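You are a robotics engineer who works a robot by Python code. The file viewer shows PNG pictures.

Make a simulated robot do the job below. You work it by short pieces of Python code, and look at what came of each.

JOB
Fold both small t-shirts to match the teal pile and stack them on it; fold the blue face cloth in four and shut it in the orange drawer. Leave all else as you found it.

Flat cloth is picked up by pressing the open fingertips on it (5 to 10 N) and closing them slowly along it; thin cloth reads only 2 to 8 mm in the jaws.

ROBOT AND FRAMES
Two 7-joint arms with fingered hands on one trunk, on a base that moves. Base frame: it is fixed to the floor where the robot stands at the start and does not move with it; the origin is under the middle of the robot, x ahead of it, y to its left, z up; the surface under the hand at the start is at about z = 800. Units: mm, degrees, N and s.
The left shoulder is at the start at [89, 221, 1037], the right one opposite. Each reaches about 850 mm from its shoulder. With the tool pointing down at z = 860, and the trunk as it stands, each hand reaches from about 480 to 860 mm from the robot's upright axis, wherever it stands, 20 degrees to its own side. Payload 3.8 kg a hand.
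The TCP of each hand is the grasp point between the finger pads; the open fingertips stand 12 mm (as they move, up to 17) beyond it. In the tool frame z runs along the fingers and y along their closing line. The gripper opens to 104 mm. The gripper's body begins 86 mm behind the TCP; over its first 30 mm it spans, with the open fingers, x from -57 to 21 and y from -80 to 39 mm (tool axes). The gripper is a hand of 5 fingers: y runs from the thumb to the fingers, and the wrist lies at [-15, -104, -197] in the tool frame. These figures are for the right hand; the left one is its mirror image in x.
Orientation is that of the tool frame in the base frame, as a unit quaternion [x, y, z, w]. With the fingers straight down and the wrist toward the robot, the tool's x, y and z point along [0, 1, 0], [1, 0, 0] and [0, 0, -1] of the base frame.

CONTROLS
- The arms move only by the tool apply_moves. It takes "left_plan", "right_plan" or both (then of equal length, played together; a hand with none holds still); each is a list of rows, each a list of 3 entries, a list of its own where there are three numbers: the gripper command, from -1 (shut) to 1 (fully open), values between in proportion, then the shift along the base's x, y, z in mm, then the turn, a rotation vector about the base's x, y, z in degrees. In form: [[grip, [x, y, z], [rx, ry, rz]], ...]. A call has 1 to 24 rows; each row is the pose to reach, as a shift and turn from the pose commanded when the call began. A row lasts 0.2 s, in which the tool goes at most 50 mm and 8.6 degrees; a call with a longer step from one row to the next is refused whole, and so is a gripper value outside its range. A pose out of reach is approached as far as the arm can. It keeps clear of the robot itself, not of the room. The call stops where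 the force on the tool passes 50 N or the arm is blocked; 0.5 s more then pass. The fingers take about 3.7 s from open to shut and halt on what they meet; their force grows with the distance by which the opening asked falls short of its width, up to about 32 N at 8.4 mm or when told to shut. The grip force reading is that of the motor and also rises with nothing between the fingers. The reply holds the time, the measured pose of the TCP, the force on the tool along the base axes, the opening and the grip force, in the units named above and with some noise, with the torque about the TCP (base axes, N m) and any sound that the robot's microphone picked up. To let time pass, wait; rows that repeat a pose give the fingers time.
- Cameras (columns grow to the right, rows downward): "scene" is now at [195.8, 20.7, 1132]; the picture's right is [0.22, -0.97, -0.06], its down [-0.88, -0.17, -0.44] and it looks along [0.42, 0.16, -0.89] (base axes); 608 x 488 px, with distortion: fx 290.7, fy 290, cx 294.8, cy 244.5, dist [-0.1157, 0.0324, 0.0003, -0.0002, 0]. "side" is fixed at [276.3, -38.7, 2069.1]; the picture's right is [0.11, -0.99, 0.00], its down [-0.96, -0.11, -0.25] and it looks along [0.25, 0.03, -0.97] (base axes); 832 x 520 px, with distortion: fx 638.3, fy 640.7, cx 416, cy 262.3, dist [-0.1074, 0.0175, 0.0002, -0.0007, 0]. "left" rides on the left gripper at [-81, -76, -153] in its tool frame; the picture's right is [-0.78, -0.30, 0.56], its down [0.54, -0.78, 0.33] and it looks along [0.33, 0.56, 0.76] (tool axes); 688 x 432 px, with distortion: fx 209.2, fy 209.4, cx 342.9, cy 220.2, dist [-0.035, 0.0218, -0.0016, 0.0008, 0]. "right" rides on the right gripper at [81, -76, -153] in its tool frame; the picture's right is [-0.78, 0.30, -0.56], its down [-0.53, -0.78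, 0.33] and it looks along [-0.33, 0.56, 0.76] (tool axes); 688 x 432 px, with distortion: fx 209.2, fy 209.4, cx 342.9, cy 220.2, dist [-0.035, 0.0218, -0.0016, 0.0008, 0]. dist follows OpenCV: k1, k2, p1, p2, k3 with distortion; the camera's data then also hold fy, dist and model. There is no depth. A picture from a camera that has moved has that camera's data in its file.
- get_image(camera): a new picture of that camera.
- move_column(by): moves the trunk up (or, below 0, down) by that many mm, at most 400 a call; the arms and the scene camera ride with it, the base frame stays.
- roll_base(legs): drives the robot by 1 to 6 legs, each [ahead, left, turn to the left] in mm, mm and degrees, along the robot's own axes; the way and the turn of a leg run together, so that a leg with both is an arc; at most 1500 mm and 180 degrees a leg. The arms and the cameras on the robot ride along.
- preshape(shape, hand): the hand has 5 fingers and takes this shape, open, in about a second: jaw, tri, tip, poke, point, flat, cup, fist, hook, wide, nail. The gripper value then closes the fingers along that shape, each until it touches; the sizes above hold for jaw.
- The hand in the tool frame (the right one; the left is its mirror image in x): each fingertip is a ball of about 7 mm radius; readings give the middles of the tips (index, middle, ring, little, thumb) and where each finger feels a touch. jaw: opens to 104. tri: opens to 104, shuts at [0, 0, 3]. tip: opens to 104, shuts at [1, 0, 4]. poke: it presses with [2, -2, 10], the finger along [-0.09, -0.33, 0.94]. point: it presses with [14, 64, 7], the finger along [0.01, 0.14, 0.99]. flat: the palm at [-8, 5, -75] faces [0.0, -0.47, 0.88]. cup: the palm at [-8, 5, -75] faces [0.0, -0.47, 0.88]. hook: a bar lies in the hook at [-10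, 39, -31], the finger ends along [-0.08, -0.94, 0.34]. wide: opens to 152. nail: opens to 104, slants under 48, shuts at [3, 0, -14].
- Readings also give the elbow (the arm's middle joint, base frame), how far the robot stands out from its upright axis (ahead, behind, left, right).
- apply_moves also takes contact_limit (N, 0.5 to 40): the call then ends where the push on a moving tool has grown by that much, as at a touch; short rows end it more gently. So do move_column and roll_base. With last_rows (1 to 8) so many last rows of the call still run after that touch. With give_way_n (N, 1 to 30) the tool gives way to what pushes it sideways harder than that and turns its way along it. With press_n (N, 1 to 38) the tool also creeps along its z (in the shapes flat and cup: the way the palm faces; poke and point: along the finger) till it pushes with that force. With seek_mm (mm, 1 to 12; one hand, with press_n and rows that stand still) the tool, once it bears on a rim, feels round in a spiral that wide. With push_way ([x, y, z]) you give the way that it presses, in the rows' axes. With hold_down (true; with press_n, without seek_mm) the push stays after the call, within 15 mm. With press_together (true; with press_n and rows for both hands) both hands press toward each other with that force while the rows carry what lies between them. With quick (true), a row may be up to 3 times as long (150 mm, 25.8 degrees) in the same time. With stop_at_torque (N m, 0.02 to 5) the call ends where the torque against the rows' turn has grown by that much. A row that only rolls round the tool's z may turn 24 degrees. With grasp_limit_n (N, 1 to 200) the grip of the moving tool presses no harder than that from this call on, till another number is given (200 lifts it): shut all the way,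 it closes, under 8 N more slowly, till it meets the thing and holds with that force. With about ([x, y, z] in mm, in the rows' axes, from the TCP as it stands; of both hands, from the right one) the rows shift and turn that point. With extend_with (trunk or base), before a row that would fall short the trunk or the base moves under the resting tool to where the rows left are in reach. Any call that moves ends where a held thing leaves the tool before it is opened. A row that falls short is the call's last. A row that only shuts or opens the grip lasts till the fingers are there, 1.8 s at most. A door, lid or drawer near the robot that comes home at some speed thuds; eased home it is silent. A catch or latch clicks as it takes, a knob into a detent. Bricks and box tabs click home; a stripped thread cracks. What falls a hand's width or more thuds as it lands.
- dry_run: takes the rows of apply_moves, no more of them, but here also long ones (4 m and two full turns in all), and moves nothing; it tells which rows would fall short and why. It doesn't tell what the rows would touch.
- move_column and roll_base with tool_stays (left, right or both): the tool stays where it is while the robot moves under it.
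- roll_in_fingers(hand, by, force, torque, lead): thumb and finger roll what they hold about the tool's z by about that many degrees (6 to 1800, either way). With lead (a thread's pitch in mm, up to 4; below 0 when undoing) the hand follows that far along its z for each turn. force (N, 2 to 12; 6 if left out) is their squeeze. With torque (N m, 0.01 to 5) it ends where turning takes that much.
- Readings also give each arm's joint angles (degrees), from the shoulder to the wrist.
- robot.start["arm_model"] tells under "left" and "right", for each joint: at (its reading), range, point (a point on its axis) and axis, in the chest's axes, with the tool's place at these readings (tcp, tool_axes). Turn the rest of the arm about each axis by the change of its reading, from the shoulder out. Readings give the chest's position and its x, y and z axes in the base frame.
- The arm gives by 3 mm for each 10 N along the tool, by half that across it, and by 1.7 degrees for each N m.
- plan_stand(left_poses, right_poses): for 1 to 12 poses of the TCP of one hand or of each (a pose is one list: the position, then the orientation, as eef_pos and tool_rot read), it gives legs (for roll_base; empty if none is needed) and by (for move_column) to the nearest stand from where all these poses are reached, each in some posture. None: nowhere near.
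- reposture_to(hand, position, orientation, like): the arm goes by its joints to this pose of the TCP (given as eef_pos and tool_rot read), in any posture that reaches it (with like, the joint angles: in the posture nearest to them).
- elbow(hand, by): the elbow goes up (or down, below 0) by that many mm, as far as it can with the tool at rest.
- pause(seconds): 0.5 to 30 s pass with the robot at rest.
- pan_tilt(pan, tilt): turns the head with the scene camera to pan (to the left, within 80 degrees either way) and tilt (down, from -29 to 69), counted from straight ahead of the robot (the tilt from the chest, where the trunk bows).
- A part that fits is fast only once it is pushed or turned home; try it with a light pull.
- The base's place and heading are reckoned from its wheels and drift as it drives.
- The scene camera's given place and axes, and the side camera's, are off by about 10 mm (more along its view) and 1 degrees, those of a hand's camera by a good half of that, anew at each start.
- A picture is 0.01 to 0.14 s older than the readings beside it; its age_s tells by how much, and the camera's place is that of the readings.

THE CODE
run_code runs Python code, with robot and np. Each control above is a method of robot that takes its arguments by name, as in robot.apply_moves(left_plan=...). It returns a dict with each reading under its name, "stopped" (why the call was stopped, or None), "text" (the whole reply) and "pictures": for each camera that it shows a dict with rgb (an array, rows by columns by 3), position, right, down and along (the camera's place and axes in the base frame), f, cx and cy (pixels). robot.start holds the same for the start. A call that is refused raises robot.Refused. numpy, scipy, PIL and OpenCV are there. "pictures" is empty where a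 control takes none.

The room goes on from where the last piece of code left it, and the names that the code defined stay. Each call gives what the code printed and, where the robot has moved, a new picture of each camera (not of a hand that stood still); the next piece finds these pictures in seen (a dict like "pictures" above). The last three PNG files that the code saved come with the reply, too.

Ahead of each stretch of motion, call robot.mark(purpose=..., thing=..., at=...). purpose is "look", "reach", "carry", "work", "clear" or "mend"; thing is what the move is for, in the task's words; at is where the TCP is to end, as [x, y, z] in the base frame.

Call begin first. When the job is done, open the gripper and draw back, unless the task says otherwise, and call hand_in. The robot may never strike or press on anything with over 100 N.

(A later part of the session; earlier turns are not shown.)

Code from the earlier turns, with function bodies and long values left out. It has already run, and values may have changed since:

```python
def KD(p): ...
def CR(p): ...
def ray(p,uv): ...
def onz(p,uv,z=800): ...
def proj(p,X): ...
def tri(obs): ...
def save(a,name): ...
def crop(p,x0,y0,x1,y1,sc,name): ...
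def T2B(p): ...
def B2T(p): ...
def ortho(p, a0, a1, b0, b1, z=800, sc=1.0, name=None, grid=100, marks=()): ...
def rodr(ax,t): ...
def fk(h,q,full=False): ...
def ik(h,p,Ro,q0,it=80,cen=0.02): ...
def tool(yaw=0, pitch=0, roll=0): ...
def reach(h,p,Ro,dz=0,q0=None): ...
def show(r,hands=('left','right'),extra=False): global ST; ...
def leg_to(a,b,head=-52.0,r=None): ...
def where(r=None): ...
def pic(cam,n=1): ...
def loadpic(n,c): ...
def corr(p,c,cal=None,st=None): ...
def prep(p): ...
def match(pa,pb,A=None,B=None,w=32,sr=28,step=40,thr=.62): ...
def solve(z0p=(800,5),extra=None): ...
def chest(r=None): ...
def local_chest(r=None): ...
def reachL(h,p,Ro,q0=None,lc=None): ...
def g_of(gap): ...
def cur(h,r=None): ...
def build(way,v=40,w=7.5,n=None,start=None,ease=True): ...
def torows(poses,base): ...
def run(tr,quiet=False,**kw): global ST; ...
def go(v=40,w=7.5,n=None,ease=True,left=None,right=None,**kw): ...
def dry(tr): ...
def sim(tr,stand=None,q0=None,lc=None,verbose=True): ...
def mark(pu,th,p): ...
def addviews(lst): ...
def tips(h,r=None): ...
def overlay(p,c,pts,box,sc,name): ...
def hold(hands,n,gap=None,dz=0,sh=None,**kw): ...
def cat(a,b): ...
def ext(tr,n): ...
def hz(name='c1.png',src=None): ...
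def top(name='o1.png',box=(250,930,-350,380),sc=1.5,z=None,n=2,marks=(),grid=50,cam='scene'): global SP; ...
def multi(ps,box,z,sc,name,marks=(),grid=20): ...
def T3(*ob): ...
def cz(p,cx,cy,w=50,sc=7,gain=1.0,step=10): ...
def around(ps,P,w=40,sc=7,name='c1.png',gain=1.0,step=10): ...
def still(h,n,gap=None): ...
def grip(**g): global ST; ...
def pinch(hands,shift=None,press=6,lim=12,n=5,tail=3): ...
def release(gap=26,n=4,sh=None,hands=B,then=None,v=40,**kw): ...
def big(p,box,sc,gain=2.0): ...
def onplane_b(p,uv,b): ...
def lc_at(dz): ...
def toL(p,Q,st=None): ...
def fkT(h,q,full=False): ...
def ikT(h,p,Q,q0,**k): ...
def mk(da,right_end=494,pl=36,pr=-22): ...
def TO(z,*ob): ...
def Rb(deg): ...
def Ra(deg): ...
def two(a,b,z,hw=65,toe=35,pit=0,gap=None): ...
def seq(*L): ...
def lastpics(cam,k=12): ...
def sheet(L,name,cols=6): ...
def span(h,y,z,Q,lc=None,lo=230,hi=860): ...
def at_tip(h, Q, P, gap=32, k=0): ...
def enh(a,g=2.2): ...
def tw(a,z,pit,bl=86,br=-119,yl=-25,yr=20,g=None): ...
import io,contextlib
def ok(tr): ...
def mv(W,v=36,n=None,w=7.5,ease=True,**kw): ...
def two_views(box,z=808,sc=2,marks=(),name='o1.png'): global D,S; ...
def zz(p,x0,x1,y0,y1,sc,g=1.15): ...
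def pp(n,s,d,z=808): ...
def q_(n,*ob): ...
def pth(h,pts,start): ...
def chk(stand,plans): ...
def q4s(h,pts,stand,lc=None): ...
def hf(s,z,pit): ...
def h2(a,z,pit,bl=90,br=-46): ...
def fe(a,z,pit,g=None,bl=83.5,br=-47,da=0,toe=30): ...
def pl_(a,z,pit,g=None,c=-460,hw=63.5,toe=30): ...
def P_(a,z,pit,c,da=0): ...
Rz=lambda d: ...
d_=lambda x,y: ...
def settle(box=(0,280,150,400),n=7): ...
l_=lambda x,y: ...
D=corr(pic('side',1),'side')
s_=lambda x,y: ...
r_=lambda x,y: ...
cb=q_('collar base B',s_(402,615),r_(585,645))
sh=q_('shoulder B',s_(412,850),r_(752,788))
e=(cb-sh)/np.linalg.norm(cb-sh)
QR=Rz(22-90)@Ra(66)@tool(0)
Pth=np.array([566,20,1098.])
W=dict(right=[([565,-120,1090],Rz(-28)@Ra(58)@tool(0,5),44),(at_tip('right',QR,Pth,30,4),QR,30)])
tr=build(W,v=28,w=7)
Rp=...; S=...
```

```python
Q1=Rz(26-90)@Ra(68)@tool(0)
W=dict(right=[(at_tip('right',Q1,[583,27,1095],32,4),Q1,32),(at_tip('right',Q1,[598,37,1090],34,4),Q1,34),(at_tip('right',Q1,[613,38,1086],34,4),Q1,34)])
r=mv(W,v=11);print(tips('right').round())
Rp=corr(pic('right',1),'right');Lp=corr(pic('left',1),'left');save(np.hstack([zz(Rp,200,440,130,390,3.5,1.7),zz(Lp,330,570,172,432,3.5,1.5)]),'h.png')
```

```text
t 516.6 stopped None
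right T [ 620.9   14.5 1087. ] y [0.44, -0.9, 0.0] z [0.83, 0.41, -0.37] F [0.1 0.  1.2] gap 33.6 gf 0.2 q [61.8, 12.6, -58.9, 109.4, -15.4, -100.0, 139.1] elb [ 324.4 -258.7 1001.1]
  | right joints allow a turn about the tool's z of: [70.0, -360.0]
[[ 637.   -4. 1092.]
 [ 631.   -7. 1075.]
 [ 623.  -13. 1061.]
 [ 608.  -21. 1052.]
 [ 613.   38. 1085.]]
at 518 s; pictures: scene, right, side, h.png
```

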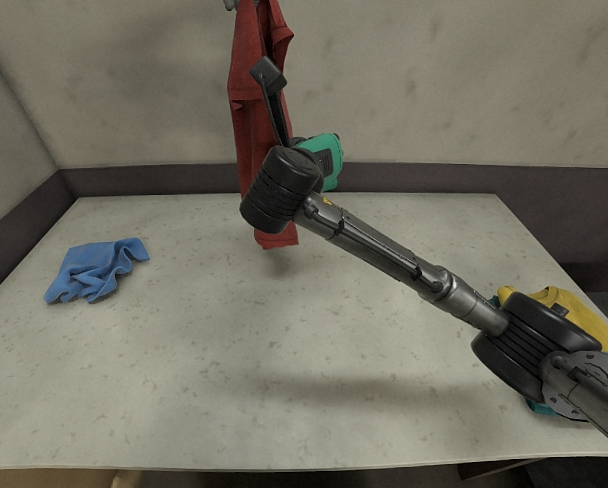

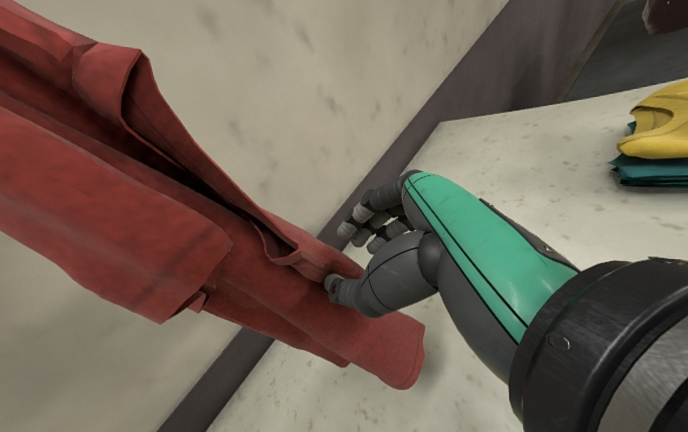

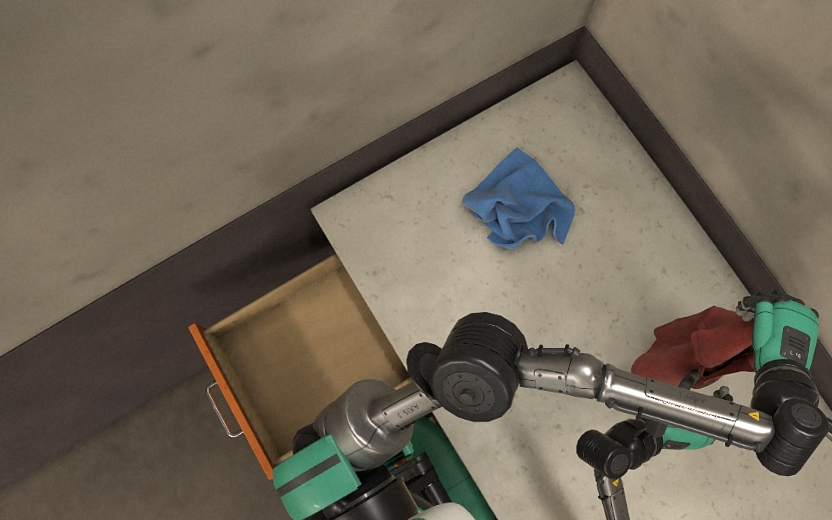

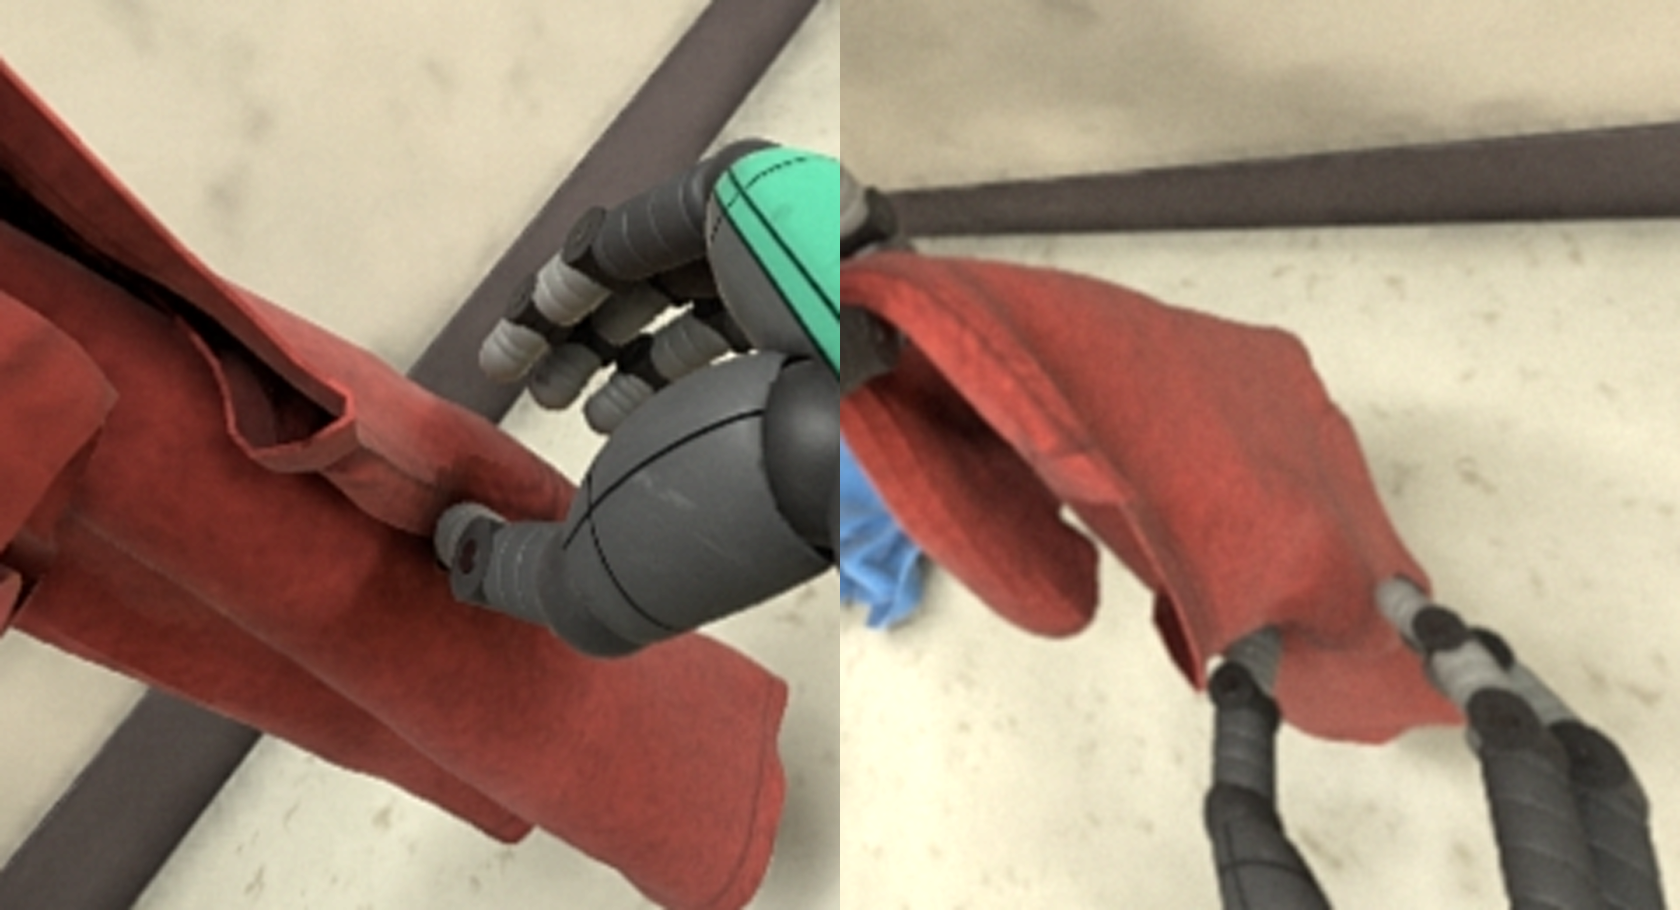

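```python
mark('mend','red t-shirt (other shoulder)',[595,16,1087])
Q1=Rz(22-90)@Ra(70)@tool(0)
W=dict(right=[(at_tip('right',Q1,[600,33,1087],36,4),Q1,36),(at_tip('right',Q1,[583,38,1088],38,4),Q1,38)])
r=mv(W,v=11);print(tips('right').round())
for i in range(2):Rp=corr(pic('right',1),'right');Lp=corr(pic('left',1),'left')
save(np.hstack([zz(Rp,200,440,130,390,3.5,1.7),zz(Lp,330,570,172,432,3.5,1.5)]),'h.png')
```

```text
t 520.3 stopped None
right T [ 591.2   11.5 1089.4] y [0.37, -0.93, -0.0] z [0.87, 0.35, -0.34] F [0.1 0.1 1. ] gap 37.8 gf 0.1 q [60.4, 11.1, -61.0, 113.2, -21.2, -107.3, 141.1] elb [ 320.8 -250.5  992.9]
  | right joints allow a turn about the tool's z of: [50.0, -330.0]
[[ 606.  -10. 1094.]
 [ 601.  -13. 1077.]
 [ 592.  -17. 1063.]
 [ 578.  -24. 1054.]
 [ 583.   38. 1087.]]
at 523 s; pictures: scene, right, side, h.png
```

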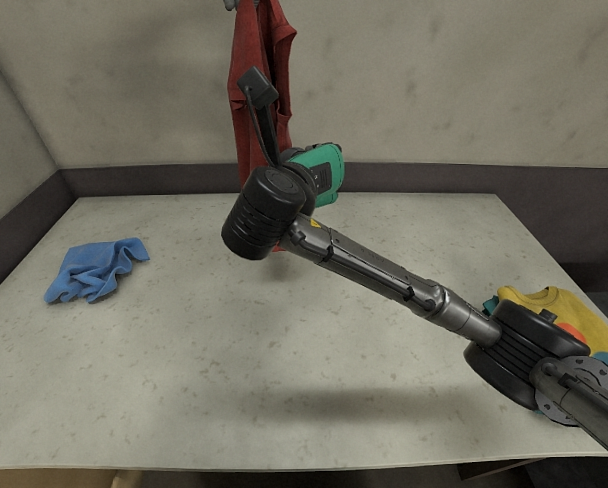

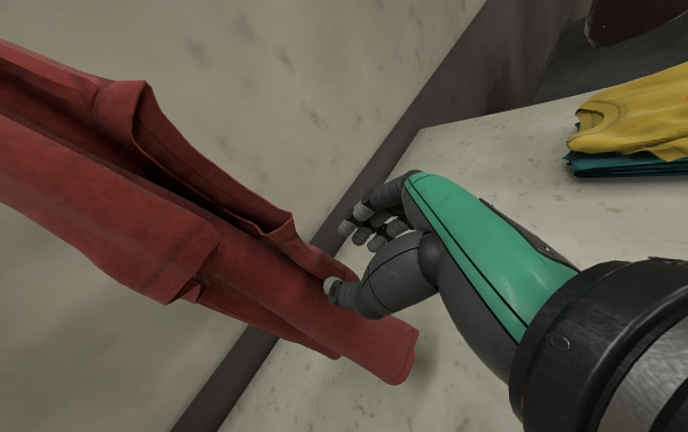

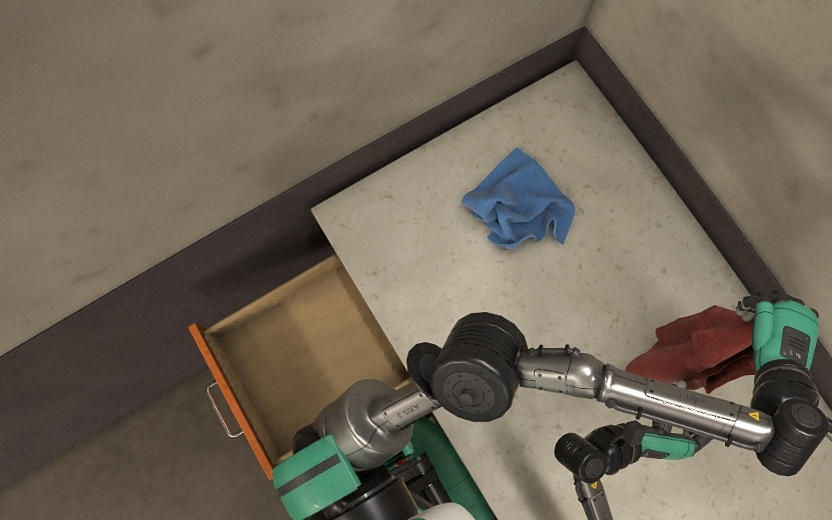

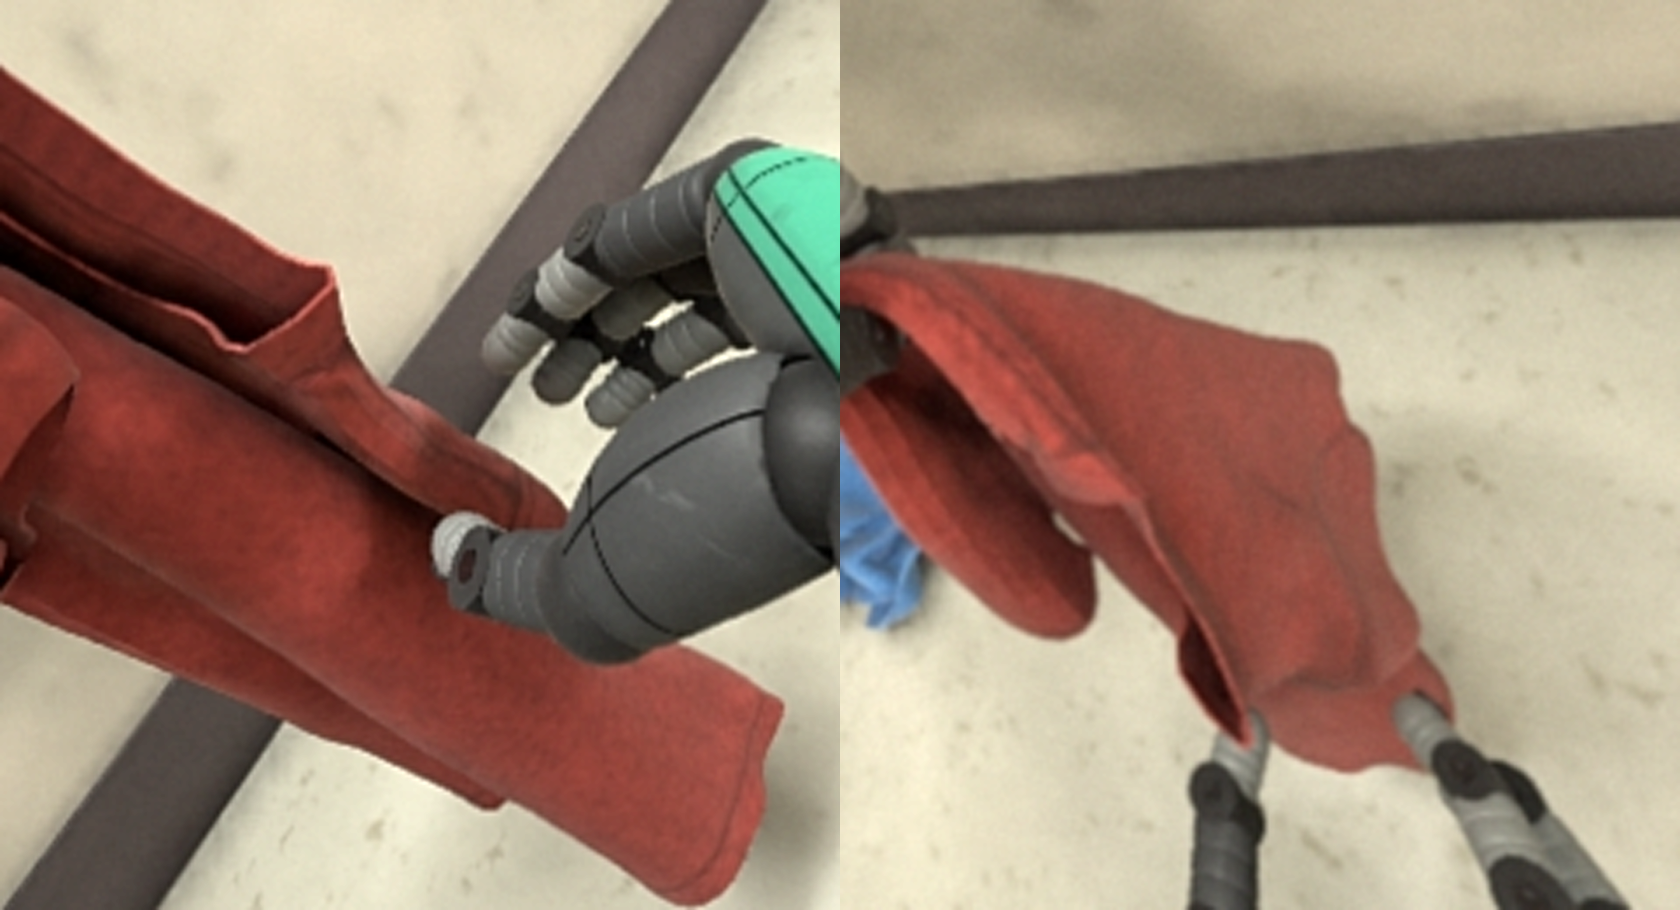

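```python
r_=lambda x,y:(Rp,(200+x/3.5-.36,130+y/3.5-.36));l_=lambda x,y:(Lp,(330+(x-840)/3.5-.36,172+y/3.5-.36))
q_('collar tip',r_(332,268),l_(1248,745))
q_('collar front kink',r_(225,348),l_(1180,650))
q_('seam junction',r_(522,478),l_(1325,686))
q_('thumb',r_(465,545),l_(1243,737))
q_('index',r_(507,350),l_(1418,718))
for nm,uv in dict(front=(395,487),front2=(440,505),seam=(450,450),body=(400,500),body2=(330,560)).items():
    p,u=r_(*uv);d=B2T(ray(p,np.array(u,float))[0]*1000)/1000;o=B2T(p['position']);print(nm,[(o+d*(a_-o[0])/d[0]).round().tolist() for a_ in(590,600,610)])
```

```text
collar tip [ 585.7    9.6 1155.1] [0.0, 0.0]
collar front kink [ 601.    31.7 1154.5] [1.0, 1.0]
seam junction [ 605.9   12.8 1063. ] [2.5, 2.5]
thumb [ 583.    33.7 1087. ] [1.7, 1.7]
index [ 608.5  -14.6 1090.2] [1.4, 1.4]
front [[590.0, 34.0, 1109.0], [600.0, 34.0, 1101.0], [610.0, 33.0, 1093.0]]
front2 [[590.0, 31.0, 1095.0], [600.0, 31.0, 1086.0], [610.0, 30.0, 1077.0]]
seam [[590.0, 20.0, 1102.0], [600.0, 19.0, 1094.0], [610.0, 17.0, 1086.0]]
body [[590.0, 36.0, 1106.0], [600.0, 36.0, 1098.0], [610.0, 35.0, 1090.0]]
body2 [[590.0, 54.0, 1111.0], [600.0, 55.0, 1104.0], [610.0, 56.0, 1096.0]]
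at 523 s; pictures: none, as the robot has not moved
```

```python
Q1=Rz(20-90)@Ra(72)@tool(0)
W=dict(right=[(at_tip('right',Q1,[594,43,1088],38,4),Q1,38),(at_tip('right',Q1,[619,43,1084],38,4),Q1,38)])
r=mv(W,v=9);print(tips('right').round())
Rp=corr(pic('right',1),'right');Lp=corr(pic('left',1),'left')
save(np.hstack([zz(Rp,200,440,130,390,3.5,1.7),zz(Lp,330,570,172,432,3.5,1.5)]),'h.png')
```

```text
t 524.0 stopped None
right T [ 625.6   16.8 1084.1] y [0.34, -0.94, 0.0] z [0.89, 0.32, -0.31] F [-0.1  0.3  1.1] gap 37.8 gf 0.0 q [62.0, 9.1, -61.4, 104.9, -22.2, -102.7, 144.4] elb [ 326.  -240.6  999.1]
  | right joints allow a turn about the tool's z of: [70.0, -350.0]
[[ 640.   -5. 1089.]
 [ 635.   -8. 1072.]
 [ 626.  -12. 1057.]
 [ 611.  -19. 1047.]
 [ 618.   43. 1081.]]
at 525 s; pictures: scene, right, side, h.png
```

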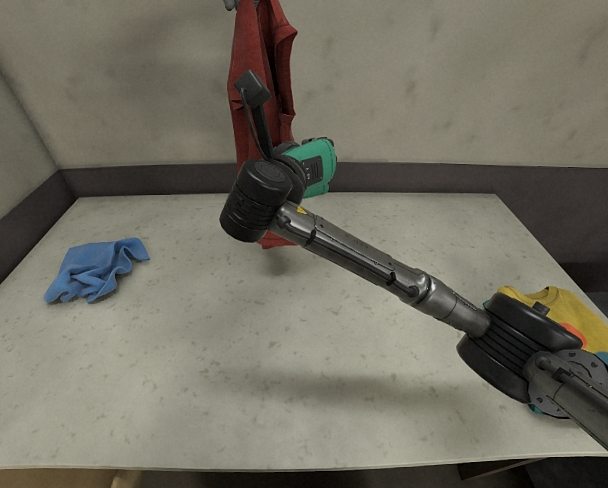

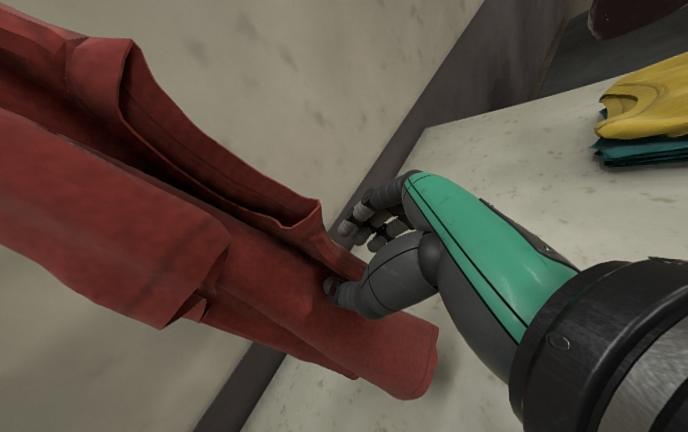

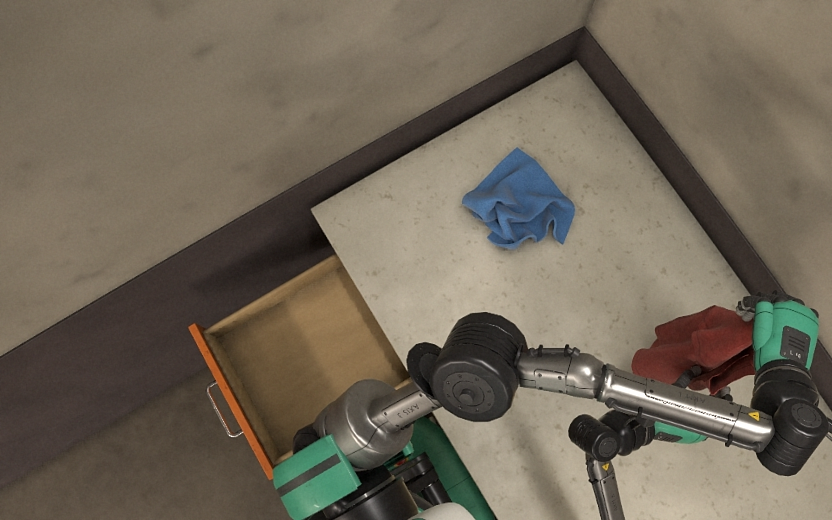

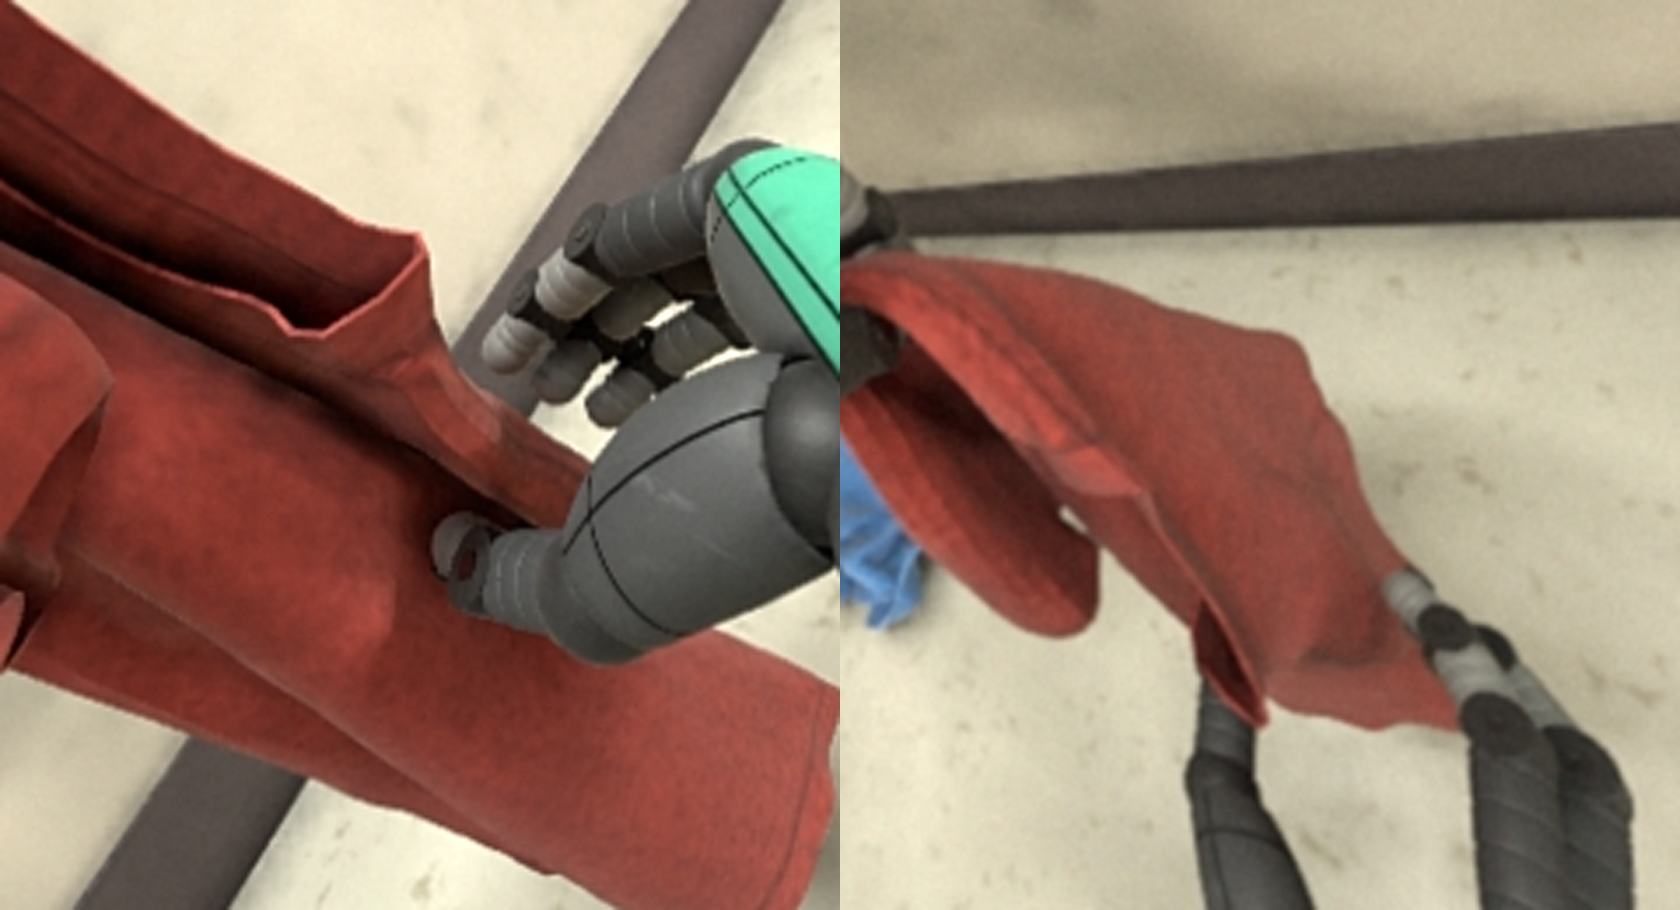

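```python
mark('work','red t-shirt (other shoulder)',[623,10,1085])
r=run(ext(hold(['right'],6,gap=0,sh={'right':[-2,-6,1]}),2),grasp_limit_n=14)
Rp=corr(pic('right',1),'right');Lp=corr(pic('left',1),'left')
save(np.hstack([zz(Rp,200,440,130,390,3.5,1.7),zz(Lp,330,570,172,432,3.5,1.5)]),'h.png')
```

```text
t 528.0 stopped None
right T [ 623.5   10.9 1085.3] y [0.34, -0.94, 0.0] z [0.89, 0.32, -0.31] F [-0.   0.3  1.1] gap 0.0 gf 11.2 q [61.6, 10.1, -60.9, 106.3, -22.0, -102.9, 143.9] elb [ 324.3 -245.9  998. ]
  | left_mean force: [0.51, -0.4, -1.63]
  | right_mean force: [0.13, 0.14, 1.14]
  | right joints allow a turn about the tool's z of: [70.0, -350.0]
at 529 s; pictures: scene, right, side, h.png
```

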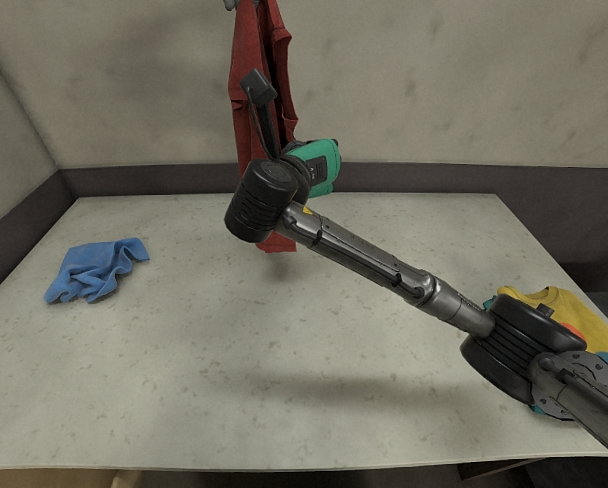

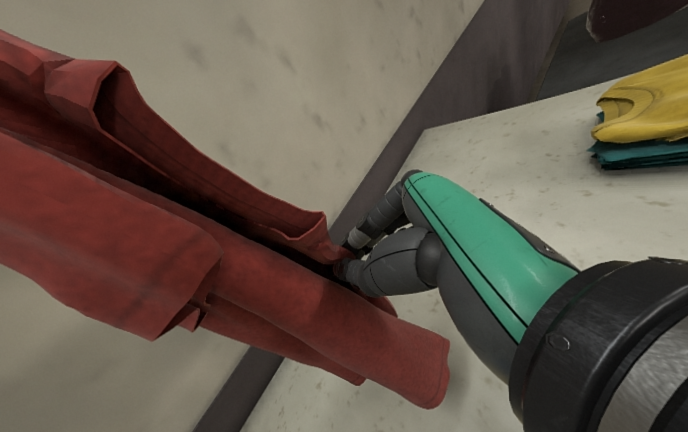

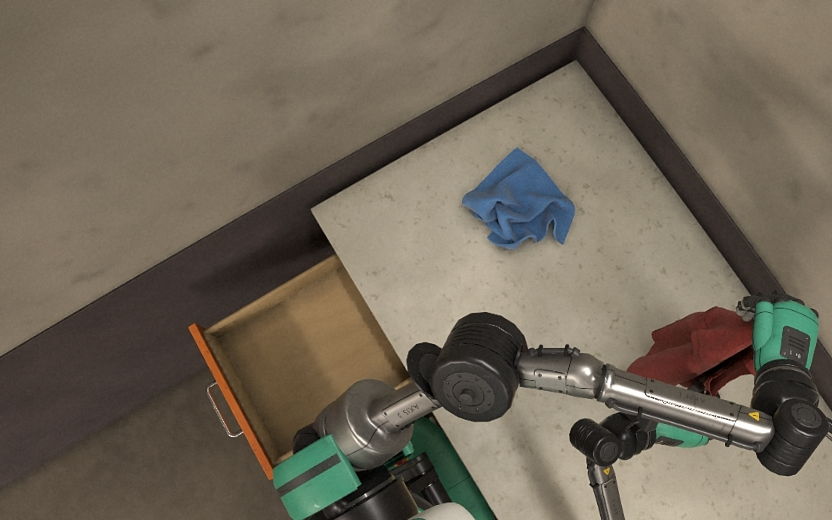

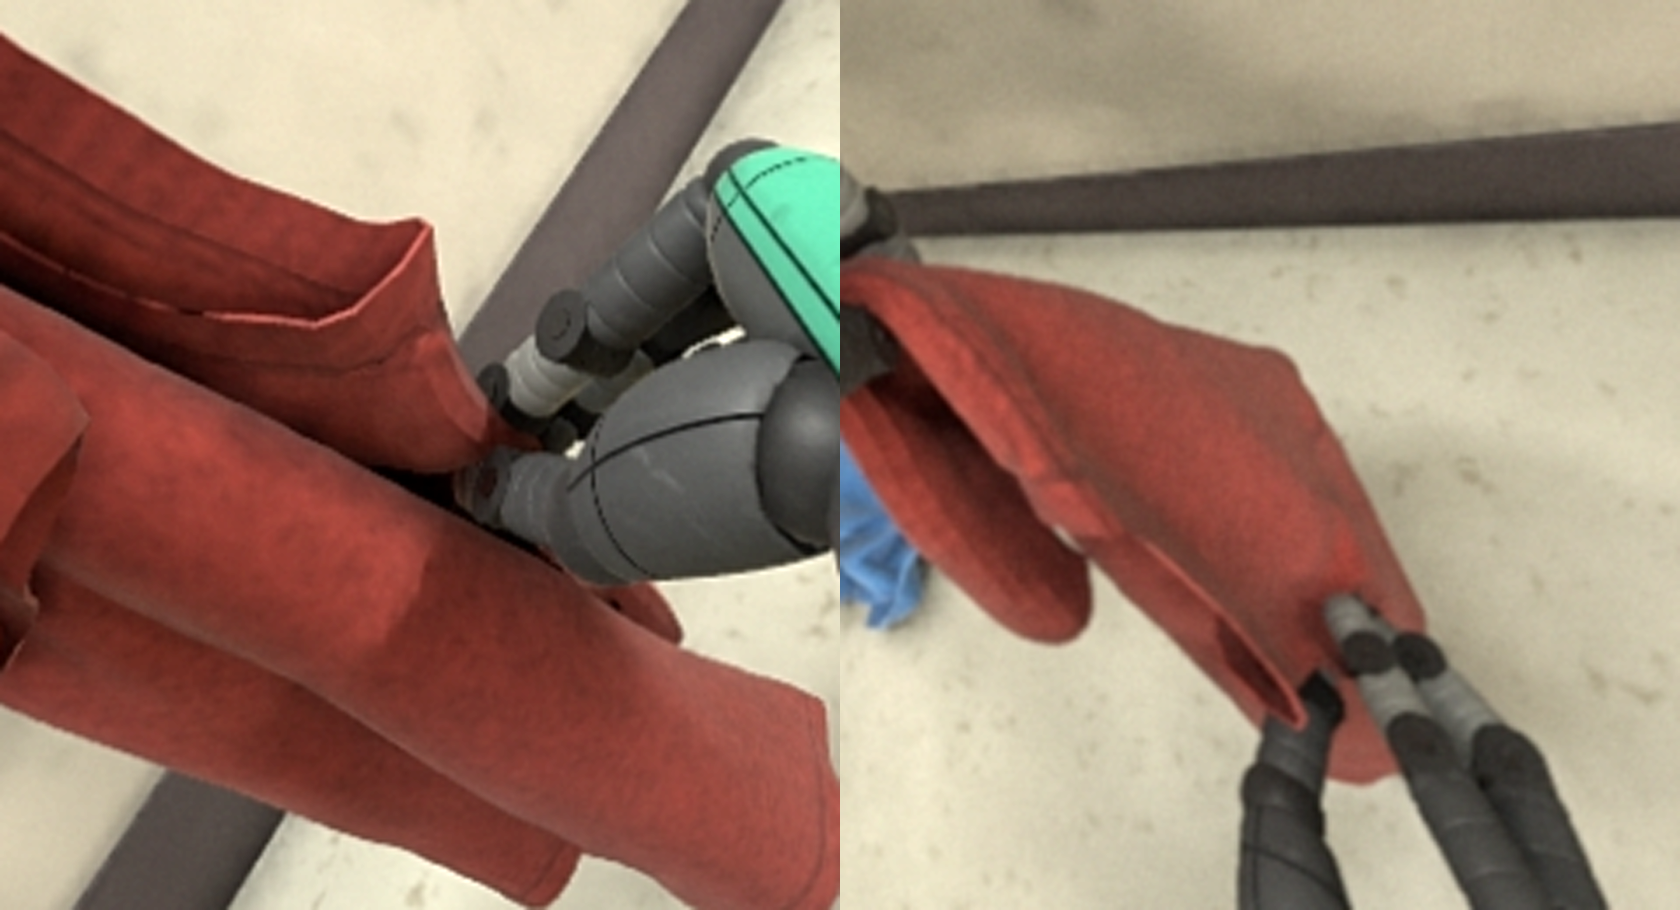

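```python
mark('carry','red t-shirt',[670,-100,1240])
W=dict(left=[([655,100,1275],tool(14,22),0),([670,126,1240],tool(-8,30),0)],
       right=[([640,-52,1135],Rz(-33)@Ra(48)@tool(0,8),0),([670,-100,1240],tool(8,30),0)])
tr=build(W,v=26,w=6);sim(tr);print([round(np.linalg.norm(a[0]-b[0])) for a,b in zip(tr['left'],tr['right'])])
if ok(tr):
    r=run(tr);S=corr(pic('scene',1),'scene');save(zz(S,150,450,0,280,3.5,1.5),'s.png')
```

```text
left bad [] of 19 elbow min 1214 margin 16 q [109.  43. -71.  97.  53. -68.  49.]
right bad [] of 19 elbow min 929 margin 17 q [106.  39. -67.  96.  50. -72.  49.]
[209, 207, 207, 206, 207, 207, 207, 207, 207, 208, 209, 211, 213, 215, 217, 220, 222, 225, 226]
t 533.8 stopped None
left T [ 670.5  126.5 1240.2] y [0.86, -0.12, 0.5] z [0.49, -0.08, -0.87] F [-0.4 -0.5 -1.1] gap 2.2 gf 14.1 q [143.5, 42.0, -115.1, 97.1, 70.0, -48.4, 61.1] elb [ 252.4  397.9 1318. ]
right T [ 669.4 -100.7 1240.1] y [0.86, 0.12, 0.5] z [0.49, 0.07, -0.87] F [-0.5  0.8  0.3] gap 0.0 gf 14.0 q [92.8, 32.1, -49.4, 96.2, 40.3, -80.0, 40.2] elb [ 339.5 -356.6 1156. ]
  | left joints allow a turn about the tool's z of: [110.0, -120.0]
  | right joints allow a turn about the tool's z of: [120.0, -110.0]
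at 535 s; pictures: scene, right, left, side, s.png
```

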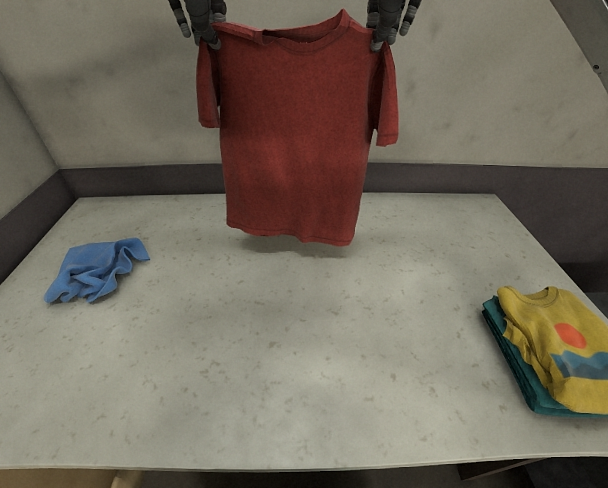

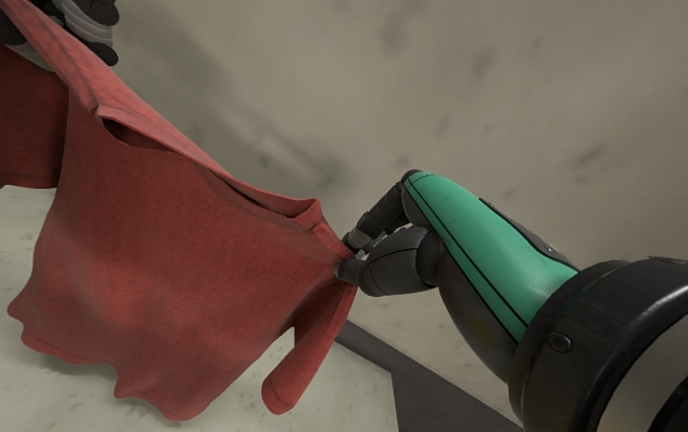

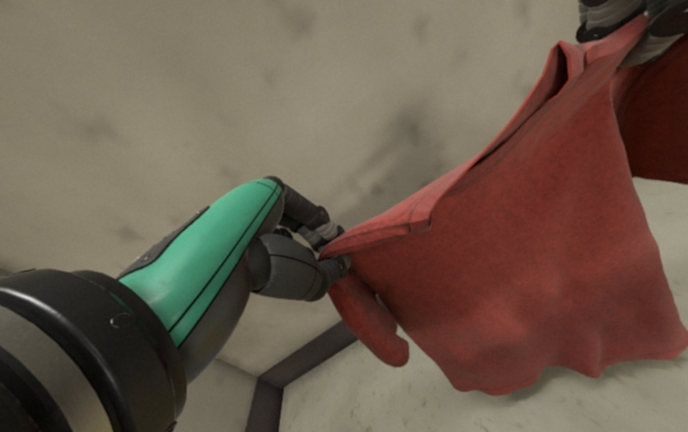

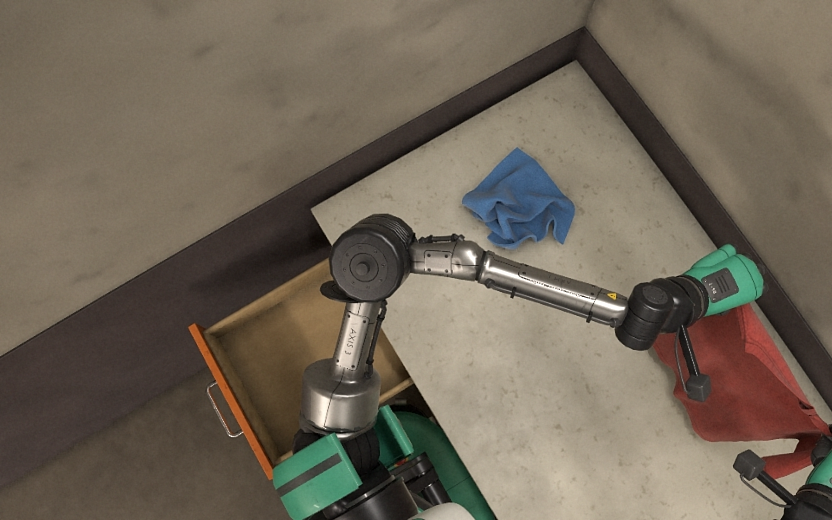

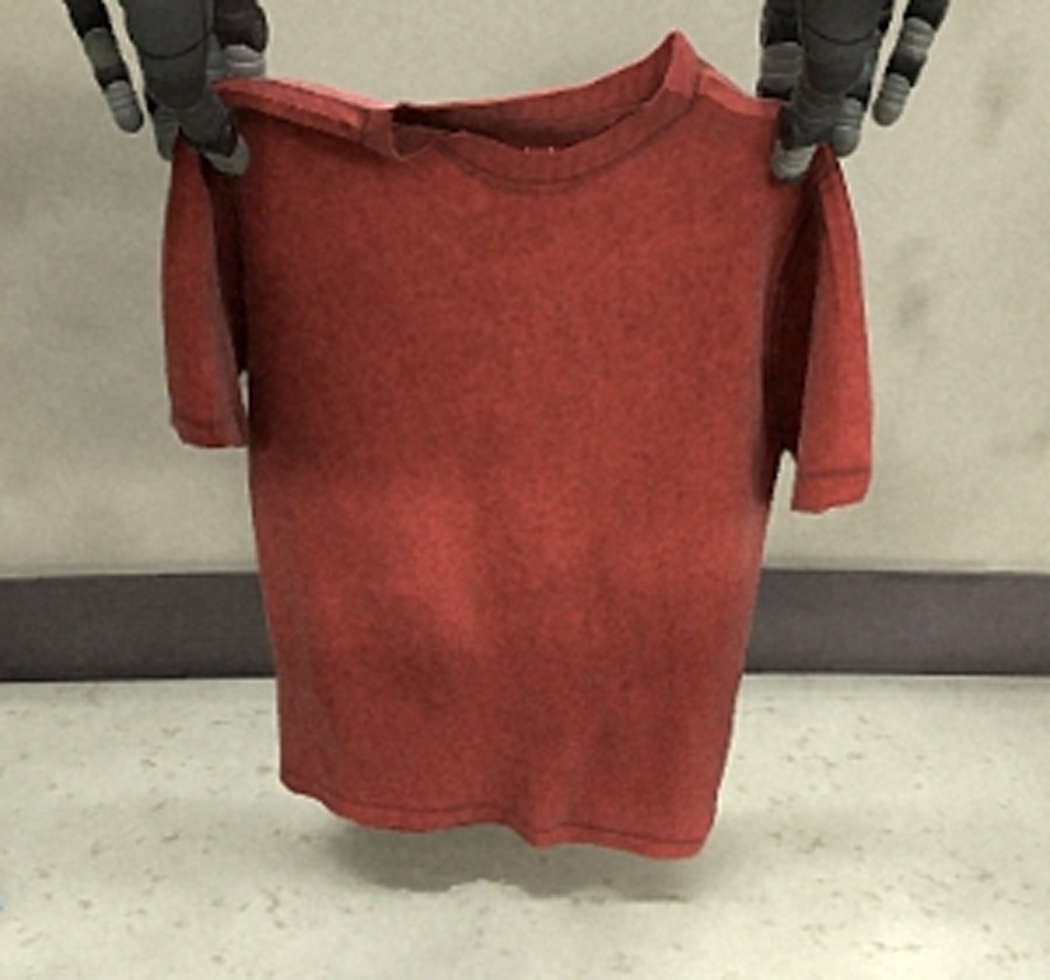

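```python
def sh_(a,z,pit,toe=18,ro=12,hw=116,c=15,g=0): return dict(left=([a,c+hw,z],Rb(pit)@Ra(ro)@tool(-toe),g),right=([a,c-hw,z],Rb(pit)@Ra(-ro)@tool(toe),g))
W=seq(sh_(725,1200,28),sh_(705,1138,24),sh_(560,1003,12,ro=14),sh_(430,888,4,ro=14),sh_(385,850,2,ro=8))
tr=build(W,v=26,w=6);sim(tr);print(len(tr['left']),ok(tr))
W2=seq(sh_(725,1200,28),sh_(705,1138,24),sh_(560,1003,12,ro=14),sh_(430,888,4,ro=14),sh_(385,850,2,ro=8),sh_(360,822,0,ro=0));print(ok(build(W2,v=26,w=6)))
```

```text
left bad [(24, 3), (25, 6)] of 26 elbow min 1052 margin 0 q [ 55.  61. -76. 144.  25. -82.  61.]
right bad [] of 26 elbow min 1055 margin 0 q [ 63.  56. -85. 144.  24. -85.  67.]
left hand would fall short: row 23, 24 (row 23: joint 4 at its end (1 is at the shoulder); short by 11.0 mm and 1.0 degrees; the last pose is in reach with the trunk moved by 50.0 mm; with extend_with the robot looks for a place from which the rows are in reach)
left fingertips at the last pose, as now bent (base frame): [[338.0, -232.0, 844.0], [354.0, -226.0, 848.0], [367.0, -216.0, 854.0], [380.0, -213.0, 868.0], [340.0, -220.0, 849.0]]
right fingertips at the last pose, as now bent (base frame): [[160.0, -365.0, 846.0], [154.0, -377.0, 846.0], [141.0, -388.0, 853.0], [136.0, -399.0, 868.0], [148.0, -362.0, 847.0]]
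26 False
left hand would fall short: row 22, 23, 24 (row 22: joint 4 at its end (1 is at the shoulder); short by 28.0 mm and 3.0 degrees; the last pose is in reach with the trunk moved by 50.0 mm; with extend_with the robot looks for a place from which the rows are in reach)
right hand would fall short: row 23, 24 (row 23: joint 4 at its end (1 is at the shoulder); short by 21.0 mm and 5.0 degrees; the last pose is in reach with the trunk moved by 50.0 mm; with extend_with the robot looks for a place from which the rows are in reach)
left fingertips at the last pose, as now bent (base frame): [[322.0, -213.0, 817.0], [338.0, -207.0, 819.0], [351.0, -197.0, 822.0], [367.0, -193.0, 834.0], [324.0, -200.0, 821.0]]
right fingertips at the last pose, as now bent (base frame): [[145.0, -345.0, 818.0], [140.0, -357.0, 816.0], [126.0, -368.0, 821.0], [119.0, -382.0, 834.0], [133.0, -342.0, 818.0]]
False
at 535 s; pictures: scene, side
```

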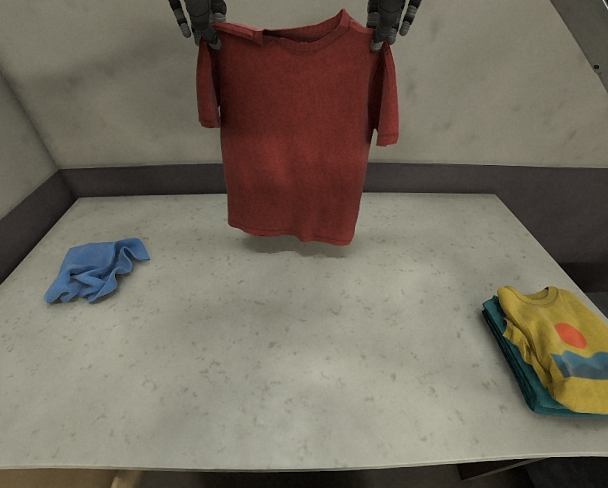

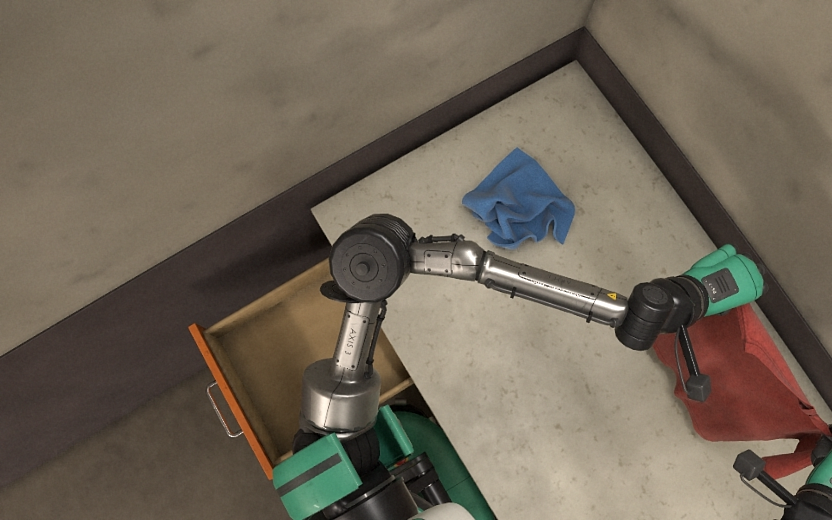

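```python
for toe,pit,ro in[(30,0,0),(36,0,0),(30,-5,0),(24,-6,0),(40,4,0)]:
    W2=seq(sh_(725,1200,28),sh_(705,1138,24),sh_(560,1003,14,toe=20,ro=12),sh_(440,895,6,toe=toe-4,ro=6),sh_(390,850,pit+2,toe=toe,ro=ro),sh_(362,822,pit,toe=toe,ro=ro))
    with contextlib.redirect_stdout(io.StringIO()): o=ok(build(W2,v=26,w=6))
    print(toe,pit,ro,o)
```

```text
30 0 0 False
36 0 0 False
30 -5 0 True
24 -6 0 True
40 4 0 False
at 535 s; pictures: scene, side
```

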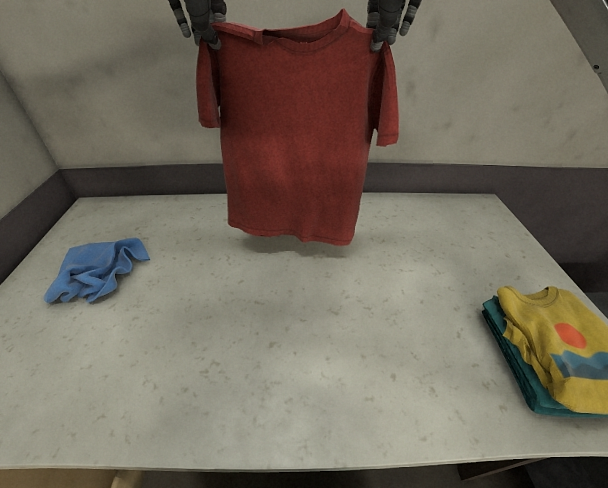

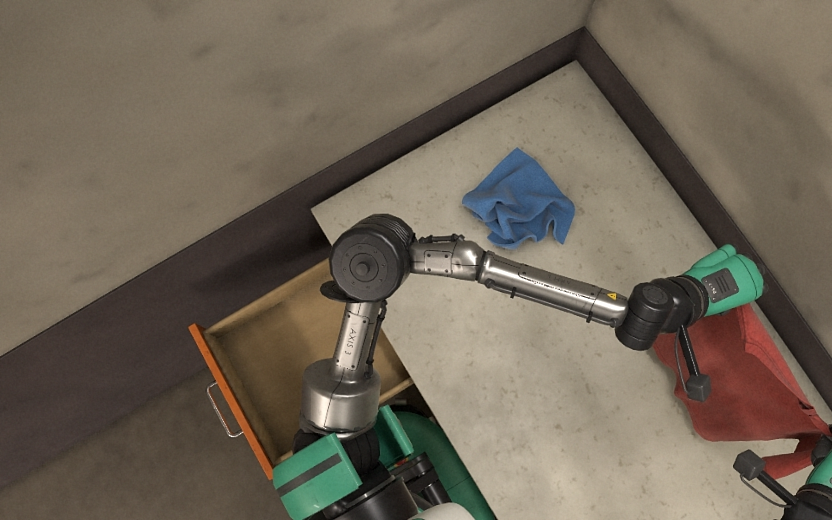

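```python
mark('carry','red t-shirt',[362,-101,822])
W=seq(sh_(725,1200,28),sh_(705,1138,24),sh_(600,1040,16,toe=20,ro=13),sh_(510,962,9,toe=22,ro=13))
r=mv(W,v=26,w=6)
ST=robot.pan_tilt(pan=0,tilt=52)
```

```text
t 539.4 stopped None
left T [509.8 131.  961.5] y [0.93, -0.37, 0.07] z [0.16, 0.23, -0.96] F [-0.9 -1.1 -0.7] gap 2.2 gf 14.0 q [129.7, 48.9, -124.6, 129.9, 53.8, -61.8, 66.7] elb [ 268.3  426.2 1254.9]
right T [ 510.2 -100.3  962.2] y [0.93, 0.36, 0.06] z [0.15, -0.22, -0.96] F [-0.1  0.6  0. ] gap 0.0 gf 14.4 q [71.9, 45.9, -65.7, 127.7, 38.2, -89.6, 45.1] elb [ 285.5 -410.7 1072.1]
  | left joints allow a turn about the tool's z of: [220.0, -110.0]
  | right joints allow a turn about the tool's z of: [110.0, -220.0]
at 541 s; pictures: scene, right, left, side
```

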